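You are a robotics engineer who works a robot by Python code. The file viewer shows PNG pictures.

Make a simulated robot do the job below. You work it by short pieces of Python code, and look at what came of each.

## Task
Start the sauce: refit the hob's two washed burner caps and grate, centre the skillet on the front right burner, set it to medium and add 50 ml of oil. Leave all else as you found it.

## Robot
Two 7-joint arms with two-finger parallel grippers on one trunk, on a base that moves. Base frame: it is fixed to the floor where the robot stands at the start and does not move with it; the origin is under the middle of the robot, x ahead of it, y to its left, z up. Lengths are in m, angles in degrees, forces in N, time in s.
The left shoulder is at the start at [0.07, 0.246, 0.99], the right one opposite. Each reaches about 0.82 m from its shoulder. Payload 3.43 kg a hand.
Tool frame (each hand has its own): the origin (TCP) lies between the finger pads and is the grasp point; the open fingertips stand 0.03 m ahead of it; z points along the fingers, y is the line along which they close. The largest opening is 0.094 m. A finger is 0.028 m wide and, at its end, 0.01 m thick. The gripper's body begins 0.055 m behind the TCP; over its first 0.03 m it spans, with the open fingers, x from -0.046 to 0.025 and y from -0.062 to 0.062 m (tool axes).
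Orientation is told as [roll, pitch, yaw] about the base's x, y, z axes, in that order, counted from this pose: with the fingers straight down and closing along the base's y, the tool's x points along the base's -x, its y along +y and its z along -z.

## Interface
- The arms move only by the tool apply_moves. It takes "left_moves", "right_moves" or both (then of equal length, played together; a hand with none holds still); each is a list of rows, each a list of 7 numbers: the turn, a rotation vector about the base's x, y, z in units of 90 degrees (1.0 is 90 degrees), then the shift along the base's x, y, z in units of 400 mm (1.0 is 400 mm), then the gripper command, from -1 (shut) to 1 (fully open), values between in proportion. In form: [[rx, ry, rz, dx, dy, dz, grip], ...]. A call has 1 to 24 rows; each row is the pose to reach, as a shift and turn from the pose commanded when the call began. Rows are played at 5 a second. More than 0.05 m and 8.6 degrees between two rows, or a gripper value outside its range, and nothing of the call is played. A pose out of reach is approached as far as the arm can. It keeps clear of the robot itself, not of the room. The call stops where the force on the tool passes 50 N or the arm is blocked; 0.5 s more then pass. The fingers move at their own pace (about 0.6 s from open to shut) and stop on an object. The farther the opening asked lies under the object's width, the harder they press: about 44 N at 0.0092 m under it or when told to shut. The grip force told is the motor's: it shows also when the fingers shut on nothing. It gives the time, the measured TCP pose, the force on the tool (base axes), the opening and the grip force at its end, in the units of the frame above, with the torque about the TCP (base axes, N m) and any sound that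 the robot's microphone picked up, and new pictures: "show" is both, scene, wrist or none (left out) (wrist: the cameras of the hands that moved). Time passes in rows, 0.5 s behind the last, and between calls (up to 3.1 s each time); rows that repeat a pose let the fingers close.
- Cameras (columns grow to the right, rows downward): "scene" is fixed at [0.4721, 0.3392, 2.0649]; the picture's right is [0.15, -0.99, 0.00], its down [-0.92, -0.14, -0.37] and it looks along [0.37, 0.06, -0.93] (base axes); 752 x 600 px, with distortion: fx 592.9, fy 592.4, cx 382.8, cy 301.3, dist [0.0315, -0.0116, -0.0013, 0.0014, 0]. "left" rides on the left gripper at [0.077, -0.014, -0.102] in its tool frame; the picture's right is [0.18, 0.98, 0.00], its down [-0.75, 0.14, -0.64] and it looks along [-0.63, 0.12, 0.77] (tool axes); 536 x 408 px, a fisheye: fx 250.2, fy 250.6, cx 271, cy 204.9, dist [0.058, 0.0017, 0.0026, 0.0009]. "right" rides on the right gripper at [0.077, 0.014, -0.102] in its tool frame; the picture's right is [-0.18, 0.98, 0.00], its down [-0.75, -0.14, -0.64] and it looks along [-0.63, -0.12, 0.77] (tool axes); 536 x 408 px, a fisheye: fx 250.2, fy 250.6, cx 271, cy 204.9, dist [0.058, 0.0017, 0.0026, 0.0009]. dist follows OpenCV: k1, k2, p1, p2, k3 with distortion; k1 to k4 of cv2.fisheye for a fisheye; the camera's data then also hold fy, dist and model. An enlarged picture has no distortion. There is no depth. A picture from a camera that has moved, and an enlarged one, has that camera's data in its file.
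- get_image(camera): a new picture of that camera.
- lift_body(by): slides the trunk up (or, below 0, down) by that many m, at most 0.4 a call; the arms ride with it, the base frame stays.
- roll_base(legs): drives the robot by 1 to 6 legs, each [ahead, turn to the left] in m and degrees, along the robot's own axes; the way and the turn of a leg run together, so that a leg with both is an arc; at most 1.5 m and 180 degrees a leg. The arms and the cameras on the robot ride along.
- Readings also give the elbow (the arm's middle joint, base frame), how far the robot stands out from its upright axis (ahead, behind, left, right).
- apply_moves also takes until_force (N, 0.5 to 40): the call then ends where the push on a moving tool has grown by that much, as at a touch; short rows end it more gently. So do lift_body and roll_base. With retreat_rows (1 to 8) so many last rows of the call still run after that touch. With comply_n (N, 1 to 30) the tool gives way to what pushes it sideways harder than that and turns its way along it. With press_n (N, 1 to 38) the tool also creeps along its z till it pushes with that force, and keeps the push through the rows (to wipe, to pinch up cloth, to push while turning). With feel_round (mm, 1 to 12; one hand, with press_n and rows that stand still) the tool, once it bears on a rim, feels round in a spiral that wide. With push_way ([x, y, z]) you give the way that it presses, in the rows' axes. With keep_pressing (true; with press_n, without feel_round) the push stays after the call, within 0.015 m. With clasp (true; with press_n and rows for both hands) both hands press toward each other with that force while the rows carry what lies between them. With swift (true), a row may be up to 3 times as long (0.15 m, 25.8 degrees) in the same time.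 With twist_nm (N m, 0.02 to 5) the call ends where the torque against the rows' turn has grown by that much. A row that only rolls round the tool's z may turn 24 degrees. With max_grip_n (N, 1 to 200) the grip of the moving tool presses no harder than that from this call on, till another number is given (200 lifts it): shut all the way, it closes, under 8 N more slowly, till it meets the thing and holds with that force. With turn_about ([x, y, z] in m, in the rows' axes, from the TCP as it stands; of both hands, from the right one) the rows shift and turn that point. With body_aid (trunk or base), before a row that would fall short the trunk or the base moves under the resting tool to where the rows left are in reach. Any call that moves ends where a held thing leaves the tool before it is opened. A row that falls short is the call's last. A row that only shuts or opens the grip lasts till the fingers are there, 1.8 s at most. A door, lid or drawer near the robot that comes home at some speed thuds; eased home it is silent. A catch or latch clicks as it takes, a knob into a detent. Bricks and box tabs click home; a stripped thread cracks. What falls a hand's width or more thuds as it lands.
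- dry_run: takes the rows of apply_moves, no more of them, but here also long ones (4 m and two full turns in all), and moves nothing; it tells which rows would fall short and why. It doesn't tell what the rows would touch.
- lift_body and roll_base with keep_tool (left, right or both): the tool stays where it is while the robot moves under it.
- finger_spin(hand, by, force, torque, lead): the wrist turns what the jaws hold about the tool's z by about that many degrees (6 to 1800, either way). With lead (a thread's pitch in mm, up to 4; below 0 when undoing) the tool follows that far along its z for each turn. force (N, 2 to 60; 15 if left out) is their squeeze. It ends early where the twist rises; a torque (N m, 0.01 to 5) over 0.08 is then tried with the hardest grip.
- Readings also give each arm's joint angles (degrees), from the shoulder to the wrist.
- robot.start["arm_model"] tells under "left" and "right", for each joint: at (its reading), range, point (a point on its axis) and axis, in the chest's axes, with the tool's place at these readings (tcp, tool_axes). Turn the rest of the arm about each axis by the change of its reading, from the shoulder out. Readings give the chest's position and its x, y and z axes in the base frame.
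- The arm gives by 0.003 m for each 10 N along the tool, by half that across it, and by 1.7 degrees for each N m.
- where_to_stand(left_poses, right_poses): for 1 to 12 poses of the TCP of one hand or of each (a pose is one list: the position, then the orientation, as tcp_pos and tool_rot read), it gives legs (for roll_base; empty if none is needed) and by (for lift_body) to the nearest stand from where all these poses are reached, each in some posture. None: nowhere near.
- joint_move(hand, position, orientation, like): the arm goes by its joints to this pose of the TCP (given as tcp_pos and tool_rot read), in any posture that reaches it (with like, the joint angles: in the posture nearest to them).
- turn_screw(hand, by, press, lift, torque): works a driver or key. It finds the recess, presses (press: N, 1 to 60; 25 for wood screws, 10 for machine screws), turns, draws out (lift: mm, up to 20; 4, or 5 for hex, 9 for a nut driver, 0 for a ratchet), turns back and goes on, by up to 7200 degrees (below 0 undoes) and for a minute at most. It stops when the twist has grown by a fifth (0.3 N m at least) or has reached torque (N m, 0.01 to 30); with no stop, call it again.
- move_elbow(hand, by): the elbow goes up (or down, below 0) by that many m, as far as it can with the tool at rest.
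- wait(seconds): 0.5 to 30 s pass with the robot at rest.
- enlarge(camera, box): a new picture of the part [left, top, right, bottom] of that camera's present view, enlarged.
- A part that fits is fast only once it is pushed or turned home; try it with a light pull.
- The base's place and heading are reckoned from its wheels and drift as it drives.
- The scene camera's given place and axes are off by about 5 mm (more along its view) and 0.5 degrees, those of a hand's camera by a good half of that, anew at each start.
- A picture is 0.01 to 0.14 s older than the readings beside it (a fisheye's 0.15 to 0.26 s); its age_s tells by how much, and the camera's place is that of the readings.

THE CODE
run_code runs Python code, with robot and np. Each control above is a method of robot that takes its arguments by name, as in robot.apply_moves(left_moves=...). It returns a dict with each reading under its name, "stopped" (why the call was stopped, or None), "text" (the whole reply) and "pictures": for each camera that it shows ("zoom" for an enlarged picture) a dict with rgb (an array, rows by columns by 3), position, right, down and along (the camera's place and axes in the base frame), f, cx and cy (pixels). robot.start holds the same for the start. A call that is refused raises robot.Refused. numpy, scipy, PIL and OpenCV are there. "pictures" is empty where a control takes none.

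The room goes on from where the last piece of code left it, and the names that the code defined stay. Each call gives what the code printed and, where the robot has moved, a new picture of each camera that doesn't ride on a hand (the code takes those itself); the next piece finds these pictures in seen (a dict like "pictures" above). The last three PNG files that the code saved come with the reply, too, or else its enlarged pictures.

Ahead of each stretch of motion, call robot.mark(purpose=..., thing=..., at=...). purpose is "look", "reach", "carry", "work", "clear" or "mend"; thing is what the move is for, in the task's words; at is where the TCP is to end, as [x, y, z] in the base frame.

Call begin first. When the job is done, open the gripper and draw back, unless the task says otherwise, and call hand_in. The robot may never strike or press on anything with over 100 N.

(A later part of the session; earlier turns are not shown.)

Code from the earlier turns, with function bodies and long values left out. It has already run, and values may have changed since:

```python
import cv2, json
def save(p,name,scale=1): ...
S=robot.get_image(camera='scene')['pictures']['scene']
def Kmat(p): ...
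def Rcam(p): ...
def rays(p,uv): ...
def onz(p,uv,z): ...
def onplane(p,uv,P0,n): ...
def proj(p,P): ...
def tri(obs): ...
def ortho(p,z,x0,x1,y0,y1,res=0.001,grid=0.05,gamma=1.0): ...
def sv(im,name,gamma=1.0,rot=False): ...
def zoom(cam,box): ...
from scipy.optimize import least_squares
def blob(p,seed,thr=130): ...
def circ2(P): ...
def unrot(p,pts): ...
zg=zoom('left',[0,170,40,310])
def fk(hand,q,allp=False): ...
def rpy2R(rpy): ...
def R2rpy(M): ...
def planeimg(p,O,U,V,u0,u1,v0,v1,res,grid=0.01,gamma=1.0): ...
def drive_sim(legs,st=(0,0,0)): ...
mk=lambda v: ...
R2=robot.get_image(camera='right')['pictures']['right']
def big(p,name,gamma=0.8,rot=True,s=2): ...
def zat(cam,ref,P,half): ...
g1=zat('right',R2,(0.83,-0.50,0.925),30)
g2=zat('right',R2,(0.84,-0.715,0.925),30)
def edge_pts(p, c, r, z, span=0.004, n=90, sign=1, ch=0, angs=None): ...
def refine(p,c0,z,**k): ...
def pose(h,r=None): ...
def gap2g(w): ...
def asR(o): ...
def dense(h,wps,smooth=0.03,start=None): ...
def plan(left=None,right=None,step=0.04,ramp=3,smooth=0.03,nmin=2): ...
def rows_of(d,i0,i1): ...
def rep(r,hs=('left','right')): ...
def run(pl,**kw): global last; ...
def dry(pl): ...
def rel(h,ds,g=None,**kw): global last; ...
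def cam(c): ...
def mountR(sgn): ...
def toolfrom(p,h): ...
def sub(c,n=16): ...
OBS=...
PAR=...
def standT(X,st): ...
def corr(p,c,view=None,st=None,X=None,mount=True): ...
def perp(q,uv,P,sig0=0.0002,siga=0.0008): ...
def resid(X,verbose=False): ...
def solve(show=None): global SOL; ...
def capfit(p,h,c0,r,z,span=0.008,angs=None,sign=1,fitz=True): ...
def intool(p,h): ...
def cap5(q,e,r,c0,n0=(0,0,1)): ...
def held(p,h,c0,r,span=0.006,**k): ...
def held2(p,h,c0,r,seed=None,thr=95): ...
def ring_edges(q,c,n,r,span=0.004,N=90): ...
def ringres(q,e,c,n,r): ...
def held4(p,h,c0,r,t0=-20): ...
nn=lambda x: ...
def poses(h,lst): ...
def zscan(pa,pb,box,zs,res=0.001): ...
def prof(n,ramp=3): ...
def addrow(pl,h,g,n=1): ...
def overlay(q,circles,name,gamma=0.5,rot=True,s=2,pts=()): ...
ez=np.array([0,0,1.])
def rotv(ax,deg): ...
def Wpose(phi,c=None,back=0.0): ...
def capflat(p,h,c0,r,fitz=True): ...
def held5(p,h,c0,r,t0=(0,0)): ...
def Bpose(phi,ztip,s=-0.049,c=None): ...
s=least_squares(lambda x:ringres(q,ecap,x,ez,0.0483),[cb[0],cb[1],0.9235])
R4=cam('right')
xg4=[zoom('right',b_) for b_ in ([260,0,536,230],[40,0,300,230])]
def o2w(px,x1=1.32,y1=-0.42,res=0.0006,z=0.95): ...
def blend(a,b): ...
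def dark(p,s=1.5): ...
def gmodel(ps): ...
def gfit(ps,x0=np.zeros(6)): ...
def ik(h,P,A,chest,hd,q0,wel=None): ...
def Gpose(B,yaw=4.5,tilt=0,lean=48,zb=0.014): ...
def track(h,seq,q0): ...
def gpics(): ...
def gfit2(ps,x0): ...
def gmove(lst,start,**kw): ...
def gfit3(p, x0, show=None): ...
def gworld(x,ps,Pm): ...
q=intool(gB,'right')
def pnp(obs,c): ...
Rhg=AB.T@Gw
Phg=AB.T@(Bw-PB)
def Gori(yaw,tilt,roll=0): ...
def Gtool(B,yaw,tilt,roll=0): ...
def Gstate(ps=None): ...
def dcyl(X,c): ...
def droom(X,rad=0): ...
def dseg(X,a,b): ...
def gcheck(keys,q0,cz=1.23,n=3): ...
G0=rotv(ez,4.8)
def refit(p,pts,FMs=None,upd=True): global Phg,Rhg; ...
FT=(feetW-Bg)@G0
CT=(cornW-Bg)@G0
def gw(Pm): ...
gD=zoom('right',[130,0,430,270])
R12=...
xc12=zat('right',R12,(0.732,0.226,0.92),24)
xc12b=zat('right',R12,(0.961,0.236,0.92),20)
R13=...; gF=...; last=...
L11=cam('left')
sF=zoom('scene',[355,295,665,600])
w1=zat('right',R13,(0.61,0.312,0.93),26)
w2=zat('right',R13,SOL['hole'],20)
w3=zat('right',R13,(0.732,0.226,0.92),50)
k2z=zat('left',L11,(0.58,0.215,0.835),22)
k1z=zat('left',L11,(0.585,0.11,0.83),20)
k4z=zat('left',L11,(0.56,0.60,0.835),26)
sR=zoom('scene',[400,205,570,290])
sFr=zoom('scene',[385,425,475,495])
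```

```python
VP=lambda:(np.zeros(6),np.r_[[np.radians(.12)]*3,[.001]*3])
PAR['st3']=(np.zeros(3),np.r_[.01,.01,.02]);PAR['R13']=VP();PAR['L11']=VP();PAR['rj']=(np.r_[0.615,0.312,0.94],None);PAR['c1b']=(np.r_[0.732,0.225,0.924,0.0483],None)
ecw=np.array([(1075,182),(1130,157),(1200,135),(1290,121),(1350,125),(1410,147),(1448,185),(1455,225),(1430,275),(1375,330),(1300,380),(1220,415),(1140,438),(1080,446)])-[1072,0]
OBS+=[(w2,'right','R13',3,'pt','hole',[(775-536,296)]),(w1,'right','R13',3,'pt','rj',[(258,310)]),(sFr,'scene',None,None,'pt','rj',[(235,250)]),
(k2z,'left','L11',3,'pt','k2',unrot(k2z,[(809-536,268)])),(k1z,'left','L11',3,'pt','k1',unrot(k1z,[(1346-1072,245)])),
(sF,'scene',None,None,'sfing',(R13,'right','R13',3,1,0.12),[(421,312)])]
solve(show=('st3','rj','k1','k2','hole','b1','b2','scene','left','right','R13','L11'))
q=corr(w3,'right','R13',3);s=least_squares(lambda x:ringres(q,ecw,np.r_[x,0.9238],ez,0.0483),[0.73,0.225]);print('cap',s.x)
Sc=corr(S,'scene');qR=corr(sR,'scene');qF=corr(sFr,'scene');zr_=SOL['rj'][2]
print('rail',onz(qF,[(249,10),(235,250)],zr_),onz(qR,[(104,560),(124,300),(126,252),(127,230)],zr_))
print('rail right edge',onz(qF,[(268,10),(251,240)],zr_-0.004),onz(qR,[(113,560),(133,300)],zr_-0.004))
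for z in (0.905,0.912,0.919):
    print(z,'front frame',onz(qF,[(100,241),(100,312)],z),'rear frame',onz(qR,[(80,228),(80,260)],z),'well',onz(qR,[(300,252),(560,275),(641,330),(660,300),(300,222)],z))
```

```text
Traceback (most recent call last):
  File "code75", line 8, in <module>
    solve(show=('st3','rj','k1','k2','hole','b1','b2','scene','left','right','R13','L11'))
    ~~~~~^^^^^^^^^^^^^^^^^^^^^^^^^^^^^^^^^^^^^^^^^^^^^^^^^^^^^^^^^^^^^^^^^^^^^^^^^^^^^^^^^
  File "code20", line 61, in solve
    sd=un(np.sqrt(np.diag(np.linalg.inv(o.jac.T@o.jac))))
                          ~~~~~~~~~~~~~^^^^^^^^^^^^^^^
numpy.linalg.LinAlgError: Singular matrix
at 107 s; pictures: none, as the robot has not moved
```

```python
del PAR['c1b']
solve(show=('st3','rj','k1','k2','hole','b1','b2','scene','left','right','R13','L11'))
q=corr(w3,'right','R13',3);s=least_squares(lambda x:ringres(q,ecw,np.r_[x,0.9238],ez,0.0483),[0.73,0.225]);print('cap',s.x)
Sc=corr(S,'scene');qR=corr(sR,'scene');qF=corr(sFr,'scene');zr_=SOL['rj'][2]
print('rail',onz(qF,[(249,10),(235,250)],zr_),onz(qR,[(104,560),(124,300),(126,252),(127,230)],zr_))
print('rail right edge',onz(qF,[(268,10),(251,240)],zr_-0.004),onz(qR,[(113,560),(133,300)],zr_-0.004))
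for z in (0.905,0.912,0.919):
    print(z,'front frame',onz(qF,[(100,241),(100,312)],z),'rear frame',onz(qR,[(80,228),(80,260)],z),'well',onz(qR,[(300,252),(560,275),(641,330),(660,300),(300,222)],z))
# grate key points from the counter pictures
qa=corr(xg4[0],'right');qb=corr(xg4[1],'right');q1=corr(g1,'right','R2',1);q2=corr(g2,'right','R2',1)
print('near rail joint',tri([(q2,unrot(g2,[(822-536,213)])),(qb,unrot(xg4[1],[(693-536,24)]))]),onz(q2,unrot(g2,[(822-536,213)]),0.955))
print('far rail end',onz(qa,unrot(xg4[0],[(229,79),(240,77)]),0.952))
```

```text
scene [-0.0096 -0.0055 -0.017  -0.0046  0.0006  0.0124] +- [0.0029 0.0033 0.0021 0.0038 0.0036 0.0031]
left [-0.0015 -0.0023  0.0084 -0.0007 -0.0006  0.0024] +- [0.0023 0.002  0.0017 0.0004 0.0005 0.0014]
right [ 0.0004  0.0016  0.0002  0.004  -0.0013  0.0008] +- [0.0022 0.002  0.0015 0.0004 0.0005 0.0014]
b1 [0.7327 0.2252 0.919  0.0468] +- [0.0011 0.001  0.0017 0.0002]
b2 [0.9615 0.2366 0.9197 0.0297] +- [0.0013 0.0012 0.0019 0.0002]
k1 [0.5576 0.1104 0.8544] +- [0.0012 0.001  0.0019]
k2 [0.55   0.2148 0.8549] +- [0.0013 0.0011 0.0019]
hole [0.4445 0.3886 1.0514] +- [0.0016 0.0018 0.0016]
st3 [-0.0004 -0.0012  0.0067] +- [0.003  0.0021 0.0062]
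R13 [ 0.0002  0.0005  0.0005 -0.0001 -0.0004  0.0003] +- [0.002  0.002  0.0021 0.001  0.001  0.001 ]
L11 [ 0.0008 -0.0001  0.0009  0.0001  0.0004  0.    ] +- [0.002  0.0018 0.002  0.001  0.001  0.001 ]
rj [0.6175 0.3117 0.9392] +- [0.0014 0.0015 0.0029]
cost 68.07163723336579
cap [0.736  0.2226]
rail [[0.6696 0.3166 0.9392]
 [0.6175 0.3117 0.9392]] [[0.9074 0.3356 0.9392]
 [1.0386 0.3456 0.9392]
 [1.0638 0.3483 0.9392]
 [1.0755 0.3495 0.9392]]
rail right edge [[0.6711 0.3123 0.9352]
 [0.6208 0.3084 0.9352]] [[0.9097 0.3315 0.9352]
 [1.0413 0.3414 0.9352]]
0.905 front frame [[0.6186 0.341  0.905 ]
 [0.6033 0.3385 0.905 ]] rear frame [[1.091  0.3725 0.905 ]
 [1.0736 0.3699 0.905 ]] well [[1.0965 0.2647 0.905 ]
 [1.1058 0.1384 0.905 ]
 [1.0829 0.0974 0.905 ]
 [1.1006 0.0895 0.905 ]
 [1.1129 0.2667 0.905 ]]
0.912 front frame [[0.6178 0.3411 0.912 ]
 [0.6025 0.3385 0.912 ]] rear frame [[1.0872 0.3724 0.912 ]
 [1.07   0.3697 0.912 ]] well [[1.0927 0.2652 0.912 ]
 [1.102  0.1397 0.912 ]
 [1.0792 0.0989 0.912 ]
 [1.0968 0.0911 0.912 ]
 [1.109  0.2671 0.912 ]]
0.919 front frame [[0.6169 0.3411 0.919 ]
 [0.6017 0.3386 0.919 ]] rear frame [[1.0835 0.3722 0.919 ]
 [1.0663 0.3696 0.919 ]] well [[1.0889 0.2657 0.919 ]
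 [1.0981 0.141  0.919 ]
 [1.0755 0.1004 0.919 ]
 [1.093  0.0926 0.919 ]
 [1.1051 0.2676 0.919 ]]
near rail joint (array([ 0.8323, -0.6913,  0.9664]), [0.0032, 0.0032]) [ 0.8373 -0.705   0.955 ]
far rail end [[ 1.2864 -0.6638  0.952 ]
 [ 1.276  -0.6652  0.952 ]]
at 107 s; pictures: none, as the robot has not moved
```

```python
ff=np.array([(392,365),(359,517),(280,546),(350,293),(283,331),(157,592),(633,480)])/2
refit(gF,unrot(gF,ff))
# compare with the scene picture
qS=corr(sF,'scene');KP=np.array([(-0.2395,-0.1035,0.0),(0.226,-0.101,0.0),(0,-0.102,0),(0,0.035,0),(0.2365,-0.107,-0.022)])
print(proj(qS,gw(KP)));overlay(qS,[],'a.png',0.55,False,1.5,pts=gw(KP))
hy=np.radians(4.7);hx_=np.array([np.cos(hy),np.sin(hy),0]);hy_=np.array([-hx_[1],hx_[0],0]);BT=np.array([0.8499,0.2150,0.934])
Bn,en=Gstate()
H1=BT-hx_*0.022-hy_*0.004+[0,0,0.16]
gcheck([[*Bn,*en,89.4],[0.74,0.2,1.2,176,33,-1,89.4],[*H1,184.4,32,-1,89.4]],last['right_joint angles'],n=3)
pl=plan(right=[Gtool([0.74,0.2,1.2],176,33,-1),Gtool(H1,184.4,32,-1)],step=0.034,ramp=8,smooth=0.06);dry(pl)
```

```text
delta rot [-0.2246 -1.0696 -0.103 ] shift [-0.0007  0.0001  0.0007] rms 2.5850869359568773
Phg [-0.0015 -0.0021  0.0203] state (array([0.6171, 0.1851, 1.2712]), array([158.6787,  33.4484,  -0.066 ]))
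[[361.8252  34.5074]
 [120.5221 461.8344]
 [265.5083 205.732 ]
 [449.7068 313.8555]
 [ 90.4244 491.7582]]
[  0.66   0.19   1.25 164.45  33.3   -0.38  89.4 ] e0 [132.  94.  62. 109.   8. -89.  49.] el [ 0.92 -0.15  1.22] fore 0.096 up 0.130 col 0.35 zmin 1.077 | salt 0.131 green 0.147 | arm cab 0.104 bottle 0.128
[  0.7    0.2    1.22 170.23  33.15  -0.69  89.4 ] e0 [ 129.   90.   59.   99.   17. -103.   45.] el [ 0.92 -0.13  1.23] fore 0.096 up 0.146 col 0.34 zmin 1.053 | green 0.094 salt 0.107 | arm cab 0.101 bottle 0.118
[  0.74   0.2    1.2  176.    33.    -1.    89.4 ] e0 [ 125.   85.   57.   88.   27. -118.   44.] el [ 0.92 -0.11  1.25] fore 0.093 up 0.149 col 0.34 zmin 1.029 | green 0.056 salt 0.104 | arm cab 0.101 bottle 0.113
[  0.77   0.2    1.16 178.8   32.67  -1.    89.4 ] e0 [ 121.   81.   54.   79.   33. -128.   40.] el [ 0.91 -0.1   1.25] fore 0.096 up 0.149 col 0.35 zmin 0.995 | green 0.040 salt 0.107 | arm cab 0.104 bottle 0.109
[  0.8    0.21   1.13 181.6   32.33  -1.    89.4 ] e0 [ 114.   76.   52.   69.   42. -139.   38.] el [ 0.91 -0.07  1.25] fore 0.096 up 0.140 col 0.36 zmin 0.961 | green 0.047 salt 0.111 | arm guard 0.091 cab 0.105
[  0.83   0.21   1.09 184.4   32.    -1.    89.4 ] e0 [ 106.   69.   50.   56.   56. -154.   40.] el [ 0.89 -0.04  1.25] fore 0.096 up 0.121 col 0.37 zmin 0.927 | green 0.056 guard 0.103 | arm guard 0.063 cab 0.115
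rows 17 every row is in reach
at 107 s; pictures: scene, a.png
```

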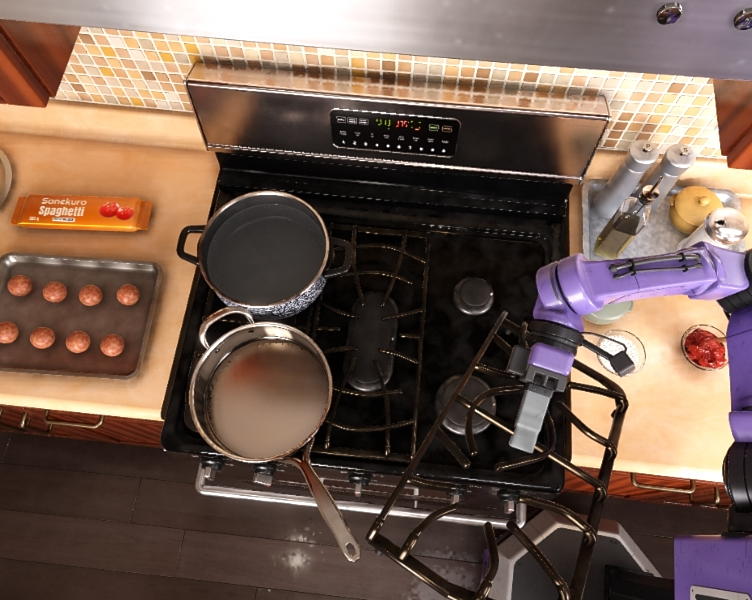

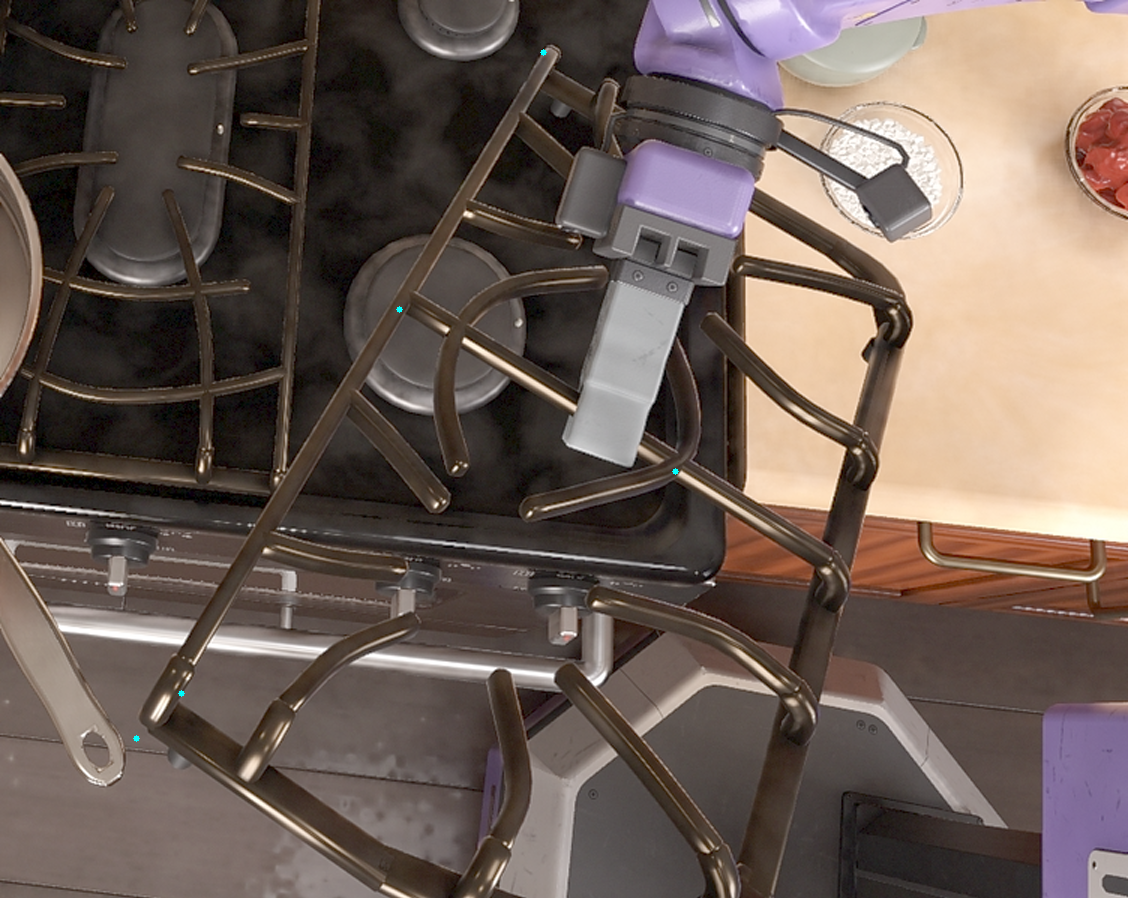

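```python
pl=plan(right=[Gtool([0.74,0.2,1.2],176,33,-1.5),Gtool(H1,182.8,32,-3.5)],step=0.034,ramp=8,smooth=0.06);dry(pl);run(pl)
gG=zoom('right',[130,0,430,270]);sv(cv2.resize(blend(gF,gG),None,fx=2,fy=2),'a.png',0.7);print(Gstate())
sG=zoom('scene',[360,205,620,505]);overlay(corr(sG,'scene'),[],'b.png',0.5,False,1.7,pts=gw(np.vstack([KP,FT])));print(gw(FT),gw(CT))
```

```text
rows 17 every row is in reach
rows 17
t 110.8 stopped: None
  right [0.8496, 0.2122, 1.1004] [73.4, 0.3, 101.5] F [-0.4, 0.9, -31.4] M [0.61, -0.71, -0.02] gap 0.0102 43.9 q [110.8, 72.8, 46.5, 61.1, 47.9, -143.9, 30.6] el [0.9005, -0.0526, 1.2465]
  | right joints allow a turn about the tool's z of: [150.0, -210.0]
  | trunk travel left (down, up): [-0.81, 0.03]
(array([0.8308, 0.2099, 1.0926]), array([-176.6986,   32.5053,   -4.2381]))
[[0.9641 0.1026 0.9581]
 [1.0157 0.2825 0.9342]
 [0.6236 0.2739 1.1852]
 [0.6517 0.0876 1.1577]] [[1.0284 0.0947 0.9291]
 [1.028  0.3268 0.9412]
 [0.6183 0.3039 1.2028]
 [0.6228 0.0706 1.188 ]]
at 111 s; pictures: scene, a.png, b.png
```

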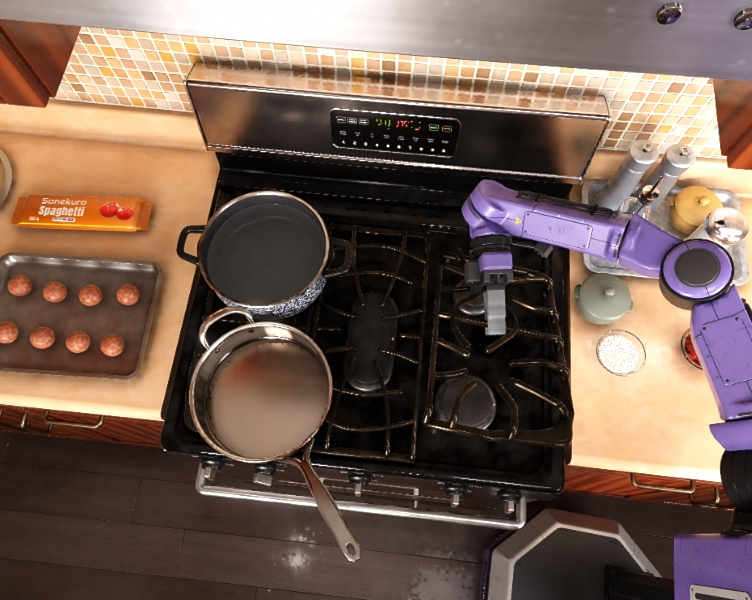

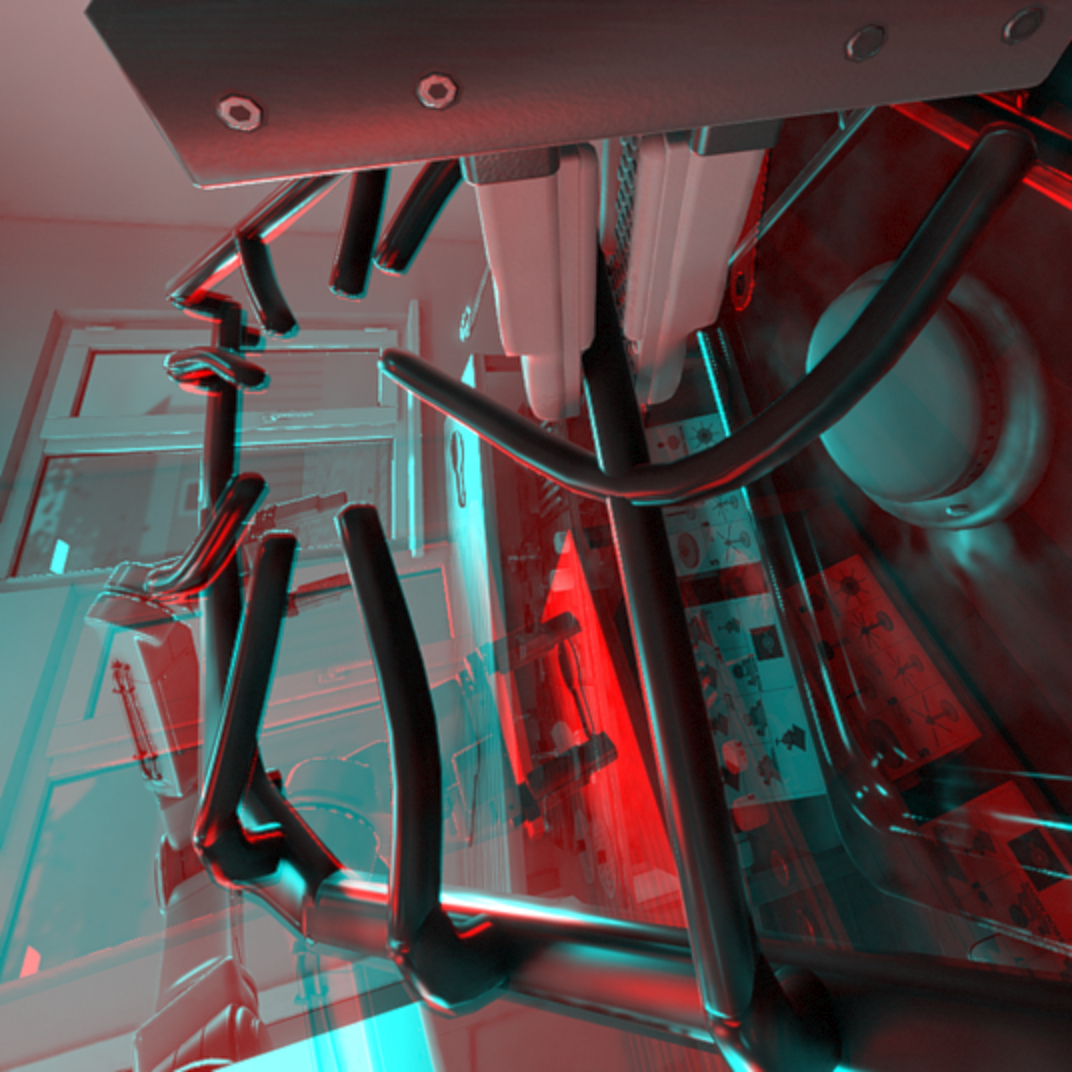

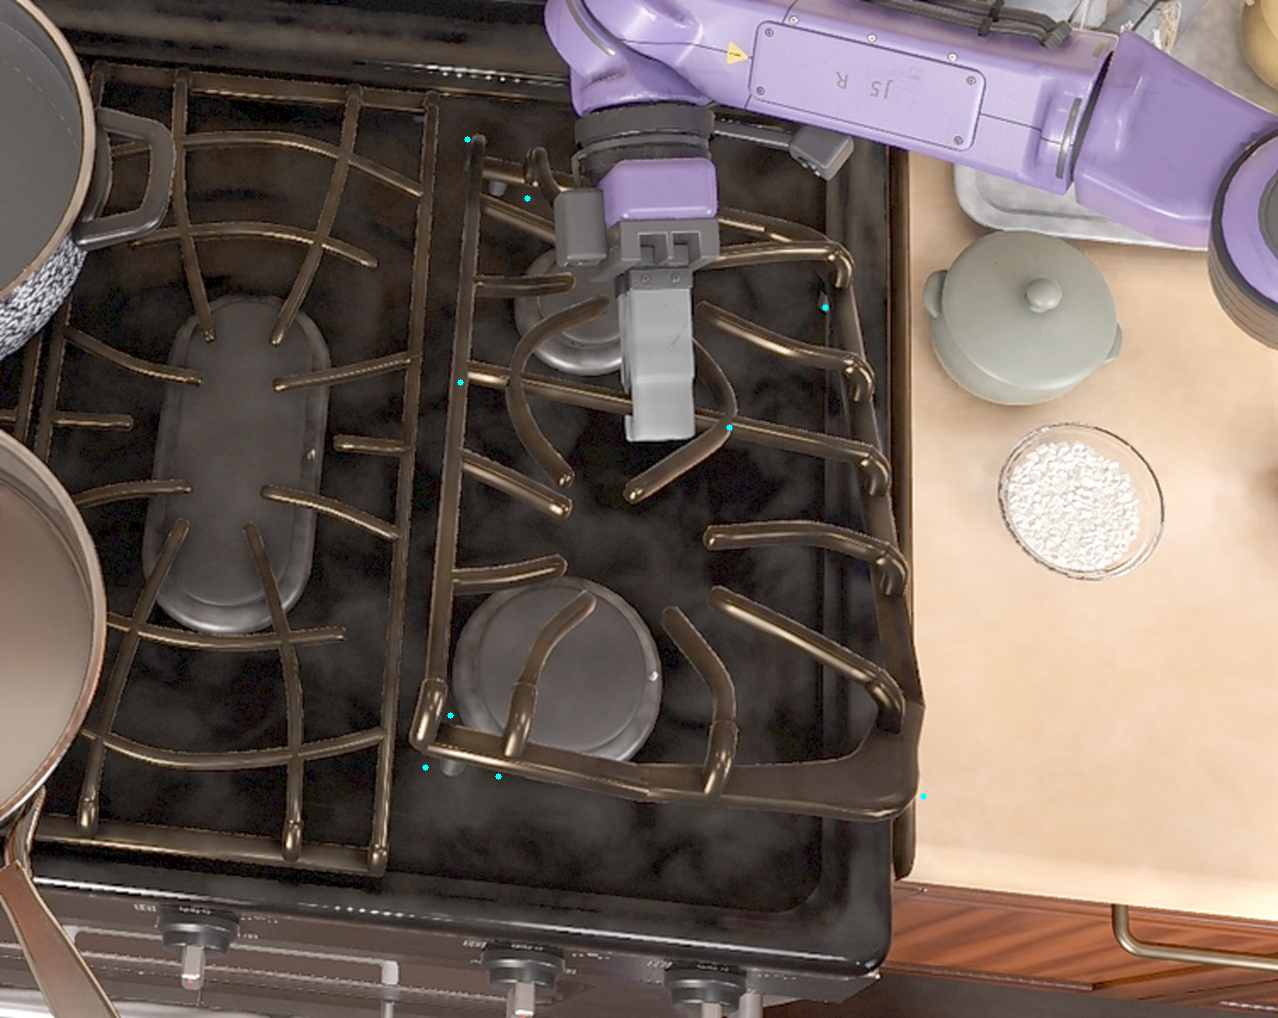

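```python
MP=np.array([o2w(p) for p in [(287,319),(343,315),(340,277),(337,212),(311,183),(248,188),(215,220),(221,289),(240,606),(215,442),(396,428),(441,424)]])
qa=corr(R4,'right');MP=onz(qa,proj(qa,MP),0.952)
org=MP[9]-G0[:,1]*0.035;org[2]=0.952;MP=(MP-org)@G0;print(MP[:,:2].round(4).tolist())
def sfit(p,pts,idx,sc=1.0,B0=None,e0=None,wz=1/0.002):
    q=corr(p,'scene');Bn,en=Gstate();B0=Bn if B0 is None else B0;e0=en if e0 is None else e0;pts=(np.array(pts,float)+0.5)/sc-0.5
    def f(x): return np.r_[(proj(q,MP[idx]@Gori(*x[3:]).T+x[:3])-pts).ravel()/1.2,(x[2]-B0[2])*wz,(x[4]-e0[1])/1.0,(x[5]-e0[2])/1.0]
    s=least_squares(f,np.r_[B0,e0],x_scale=[.001]*3+[.3]*3);print('B',s.x[:3],'ang',s.x[3:],'rms',np.sqrt((s.fun**2).mean()));return s.x
fg=np.array([(389,360),(355,512),(275,541),(347,288),(279,325),(150,584),(633,481)])/2
refit(gG,unrot(gG,fg))
xs_=sfit(sG,[(633,492),(566,478),(563,507),(559,567),(587,599),(672,616),(719,597),(712,538),(705,311),(728,426),(517,384),(463,372)],list(range(12)),1.7)
Gm=Gori(*xs_[3:]);q=corr(sG,'scene')
def ing(px,h): return (onplane(q,(np.array(px,float)+0.5)/1.7-0.5,xs_[:3]+Gm[:,2]*h,Gm[:,2])-xs_[:3])@Gm
print('rail',ing([(478,138),(472,250),(450,520),(434,680)],0.0))
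print('frame',ing([(425,752),(640,799),(875,821),(918,770),(922,705),(880,520),(848,300),(490,157),(720,210),(820,235)],-0.022))
print('feet',ing([(497,190),(452,768),(822,303)],-0.035))
```

```text
[[0.0693, -0.0138], [0.0689, -0.0472], [0.0916, -0.0473], [0.1302, -0.0488], [0.1487, -0.0348], [0.1489, 0.0028], [0.1316, 0.024], [0.0904, 0.0238], [-0.0984, 0.0283], [0.0, 0.035], [-0.0007, -0.073], [-0.0006, -0.0998]]
delta rot [-0.7501 -0.8216  0.1601] shift [ 0.0002 -0.0001 -0.0003] rms 2.4856810274698327
Phg [-0.0013 -0.0021  0.02  ] state (array([0.8312, 0.2098, 1.0926]), array([-177.5561,   33.2547,   -4.2006]))
B [0.8331 0.2109 1.0927] ang [-179.1023   33.1804   -3.4586] rms 0.6225620567013086
rail [[-0.2372 -0.1044 -0.    ]
 [-0.1138 -0.1016 -0.    ]
 [ 0.1148 -0.0997 -0.    ]
 [ 0.2177 -0.1002  0.    ]]
frame [[ 0.2377 -0.0983 -0.022 ]
 [ 0.2396 -0.0076 -0.022 ]
 [ 0.2255  0.0925 -0.022 ]
 [ 0.191   0.1152 -0.022 ]
 [ 0.1503  0.1222 -0.022 ]
 [ 0.0238  0.1175 -0.022 ]
 [-0.1735  0.1212 -0.022 ]
 [-0.2559 -0.0933 -0.022 ]
 [-0.2465  0.0496 -0.022 ]
 [-0.2401  0.1107 -0.022 ]]
feet [[-0.2406 -0.0855 -0.035 ]
 [ 0.2314 -0.0847 -0.035 ]
 [-0.1855  0.111  -0.035 ]]
at 111 s; pictures: none, as the robot has not moved
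```

```python
def setG(xs):
    global Rhg,Phg
    P,A=pose('right');Rhg=A.T@Gori(*xs[3:]);Phg=A.T@(xs[:3]-P)
setG(xs_)
LOW=np.array([(-0.2436,-0.0855,-0.037),(-0.1885,0.111,-0.037),(-0.242,0.108,-0.027)])
def Glow(t,roll,dx,dy,delta,yaw=184.2,dz=0,zf=0.897):
    Gm=Gori(yaw,t,roll);B=BT+hx_*dx+hy_*dy;B[2]=zf-(LOW@Gm.T)[:,2].min()+dz
    A=Gm@rotv([0,1,0],-delta)@Rhg.T;return B-A@Phg,A
wp=[Glow(32.5,-3.5,-0.018,-0.002,0,dz=0.008),Glow(27,-3.5,-0.014,-0.002,4),Glow(20,-3.5,-0.004,-0.002,6),Glow(12,-3.5,0.004,-0.002,6)]
for w_ in wp:print(w_[0],R2rpy(w_[1]))
pl=plan(right=wp,step=0.016,ramp=5,smooth=0.03);dry(pl)
```

```text
[0.8484 0.2137 1.0713] [ 72.7248   0.3909 104.7758]
[0.8522 0.2141 1.0451] [ 71.2209   0.5511 104.9754]
[0.8614 0.2149 1.021 ] [ 66.2958   1.4404 105.0019]
[0.8678 0.2154 0.9919] [ 58.4282   2.9215 104.702 ]
rows 14 every row is in reach
at 111 s; pictures: scene
```

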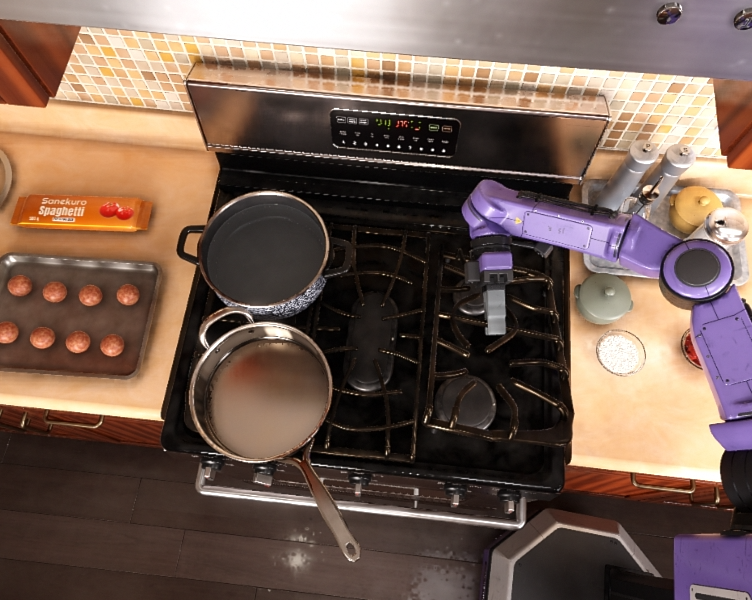

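```python
run(pl)
gH=zoom('right',[130,0,430,270]);sv(cv2.resize(gH['rgb'],None,fx=2,fy=2),'a.png',0.5,True)
Rhg0=Rhg.copy();Rhg=Rhg0@rotv([0,1,0],6);print(Gstate())
sH=zoom('scene',[360,205,620,505]);overlay(corr(sH,'scene'),[],'b.png',0.5,False,1.7,pts=gw(MP))
```

```text
rows 14
t 114.0 stopped: None
  right [0.8688, 0.2153, 0.9933] [58.5, 3.2, 104.5] F [0.6, -0.6, -28.2] M [0.33, -0.54, 0.02] gap 0.0107 44.5 q [98.1, 64.9, 45.5, 52.2, 28.8, -130.4, 7.9] el [0.8867, -0.0151, 1.2309]
  | right joints allow a turn about the tool's z of: [180.0, -190.0]
  | trunk travel left (down, up): [-0.81, 0.03]
(array([0.855 , 0.2132, 0.9815]), array([-176.0668,   12.0196,   -3.2066]))
at 114 s; pictures: scene, a.png, b.png
```

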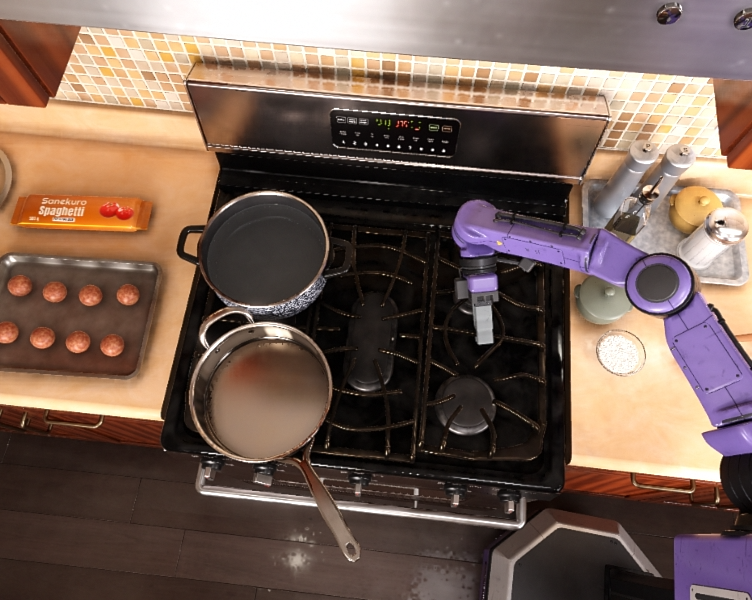

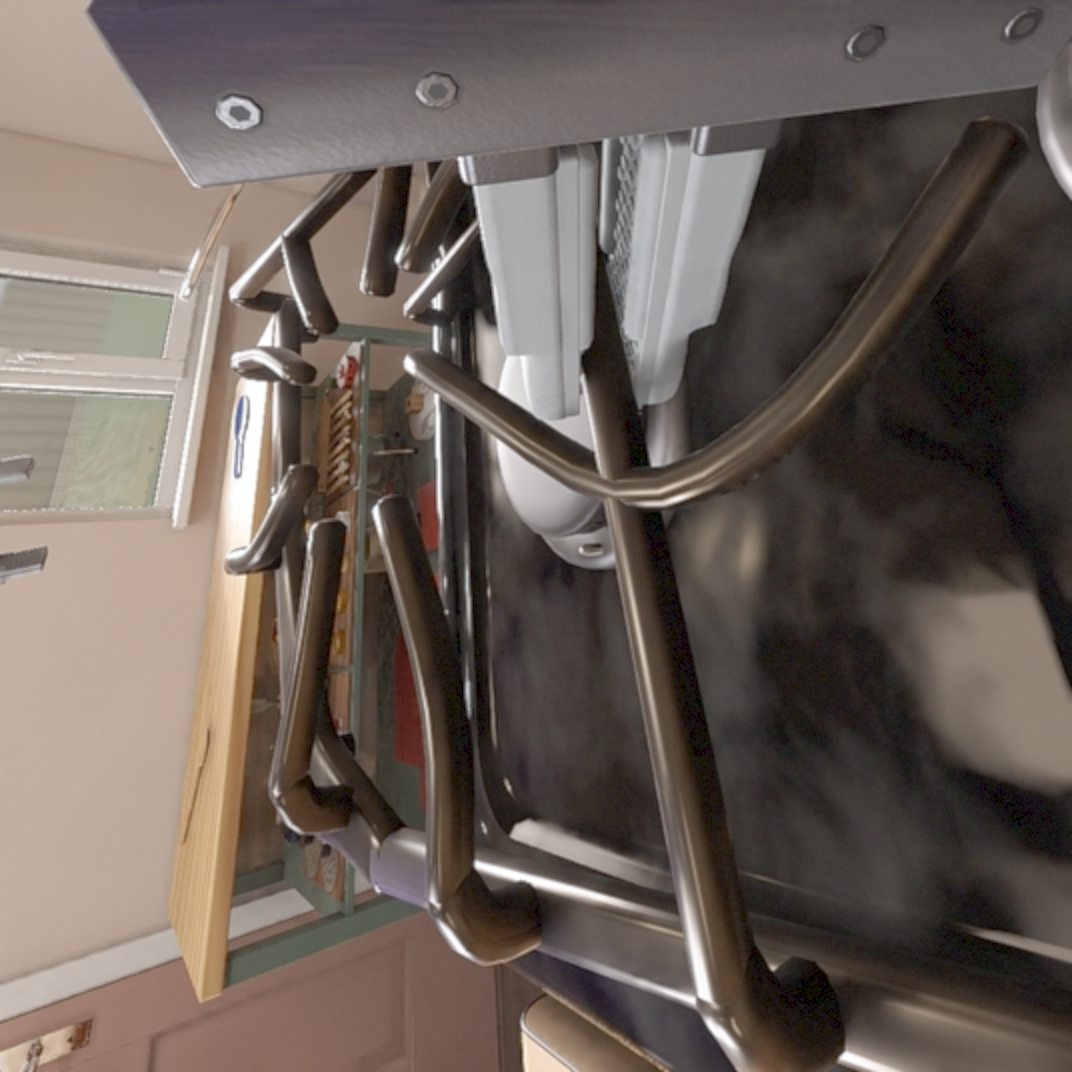

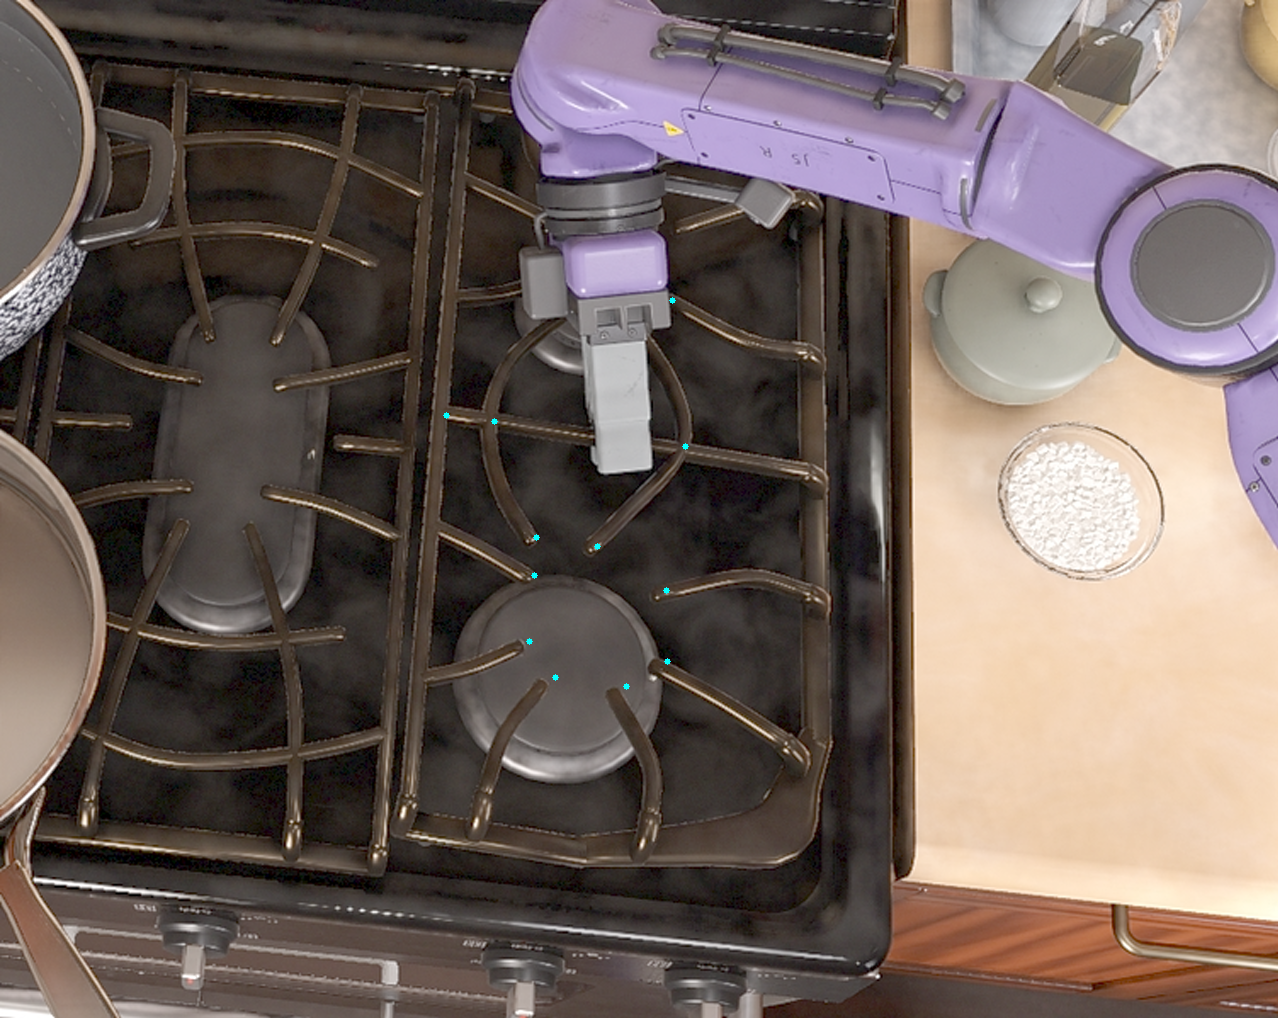

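```python
fh=np.array([(414,364),(390,503),(329,528),(377,287),(321,325),(233,561),(633,484)])/2
refit(gH,unrot(gH,fh))
xs_=sfit(sH,[(592,548),(531,538),(527,575),(518,647),(542,686),(614,694),(654,665),(658,595),(684,446),(493,420),(447,412)],[0,1,2,3,4,5,6,7,9,10,11],1.7)
Gm=Gori(*xs_[3:]);q=corr(sH,'scene')
print('rail',ing([(468,82),(458,250),(425,640),(410,795)],0.0))
print('low',LOW@Gm.T+xs_[:3])
rl=np.array([(-0.2372,-0.1044,0),(0.2177,-0.1002,0)])@Gm.T+xs_[:3];print('rail spacing',-(rl-[0.6175,0.3117,0])@hy_)
print('ends',(np.array([(-0.2505,-0.05,-0.022),(0.2385,-0.05,-0.022)])@Gm.T+xs_[:3]-[0.6047,0.3107,0])@hx_)
sv(zoom('scene',[400,210,480,275]),'a.png',0.42);sv(zoom('scene',[500,220,580,285]),'b.png',0.42)
```

```text
delta rot [ 1.8672 -1.4053 -1.0496] shift [0.0011 0.001  0.0019] rms 3.0209767686508484
Phg [-0.0009 -0.0017  0.0198] state (array([0.8532, 0.2115, 0.9815]), array([-176.2236,   10.4525,   -5.1969]))
B [0.8541 0.2141 0.9818] ang [-177.575     8.7086   -3.8075] rms 0.921594989782784
rail [[-0.2298 -0.1058 -0.    ]
 [-0.1075 -0.1017 -0.    ]
 [ 0.1359 -0.0986  0.    ]
 [ 0.2194 -0.0985  0.    ]]
low [[1.0863 0.3118 0.914 ]
 [1.0382 0.1135 0.9094]
 [1.0925 0.1181 0.9114]]
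rail spacing [0.0219 0.0082]
ends [0.4873 0.0043]
at 114 s; pictures: a.png, b.png
```

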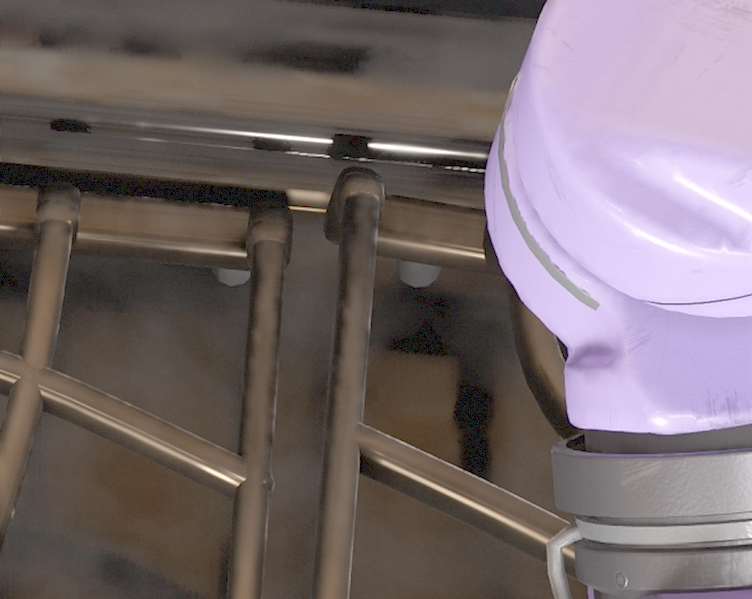

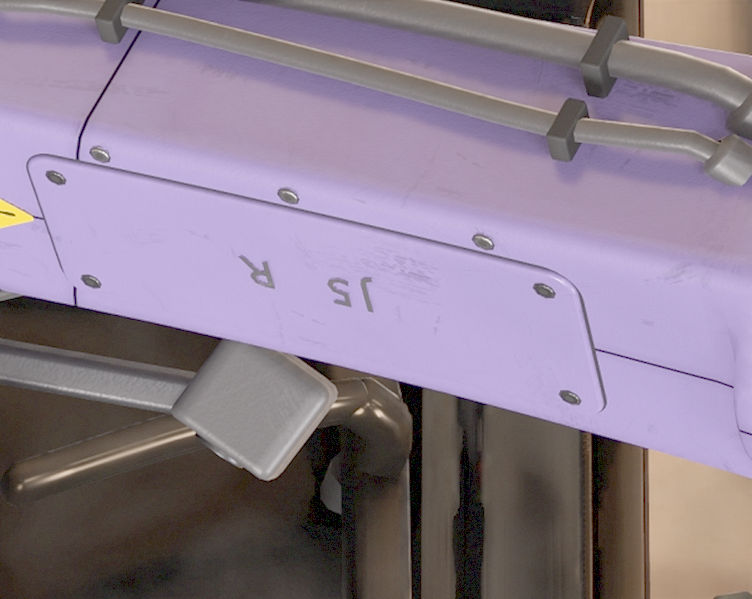

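```python
xs2=xs_.copy();xs2[4]=9.5;xs2[5]=-4.4;setG(xs2)
wp=[Glow(7.5,-3.2,0.001,-0.004,-0.3,yaw=184.5,dz=0.004),Glow(4,-1.6,0.0005,-0.004,-0.8,yaw=184.9,dz=0.001)]
for w_ in wp:print(w_[0],R2rpy(w_[1]))
pl=plan(right=wp,step=0.011,ramp=3,smooth=0.01);run(pl)
gI=zoom('right',[130,0,430,270]);sv(cv2.resize(gI['rgb'],None,fx=2,fy=2),'a.png',0.5,True);print(Gstate())
sI=zoom('scene',[360,205,620,505]);overlay(corr(sI,'scene'),[],'b.png',0.5,False,1.7,pts=gw(MP))
```

```text
[0.8653 0.2131 0.9805] [ 56.4959   4.845  106.5921]
[0.8639 0.2134 0.9642] [ 52.8945   7.2351 106.7525]
rows 8
t 116.1 stopped: None
  right [0.8624, 0.2118, 0.9636] [52.4, 7.7, 106.9] F [-0.1, 0.4, -27.3] M [0.44, -0.65, 0.11] gap 0.0107 43.8 q [98.0, 62.7, 43.2, 54.2, 19.4, -123.6, 4.7] el [0.8815, -0.008, 1.2329]
  | right joints allow a turn about the tool's z of: [190.0, -190.0]
  | trunk travel left (down, up): [-0.81, 0.03]
(array([0.8494, 0.2093, 0.9504]), array([-174.9287,    2.6249,   -1.2438]))
at 116 s; pictures: scene, a.png, b.png
```

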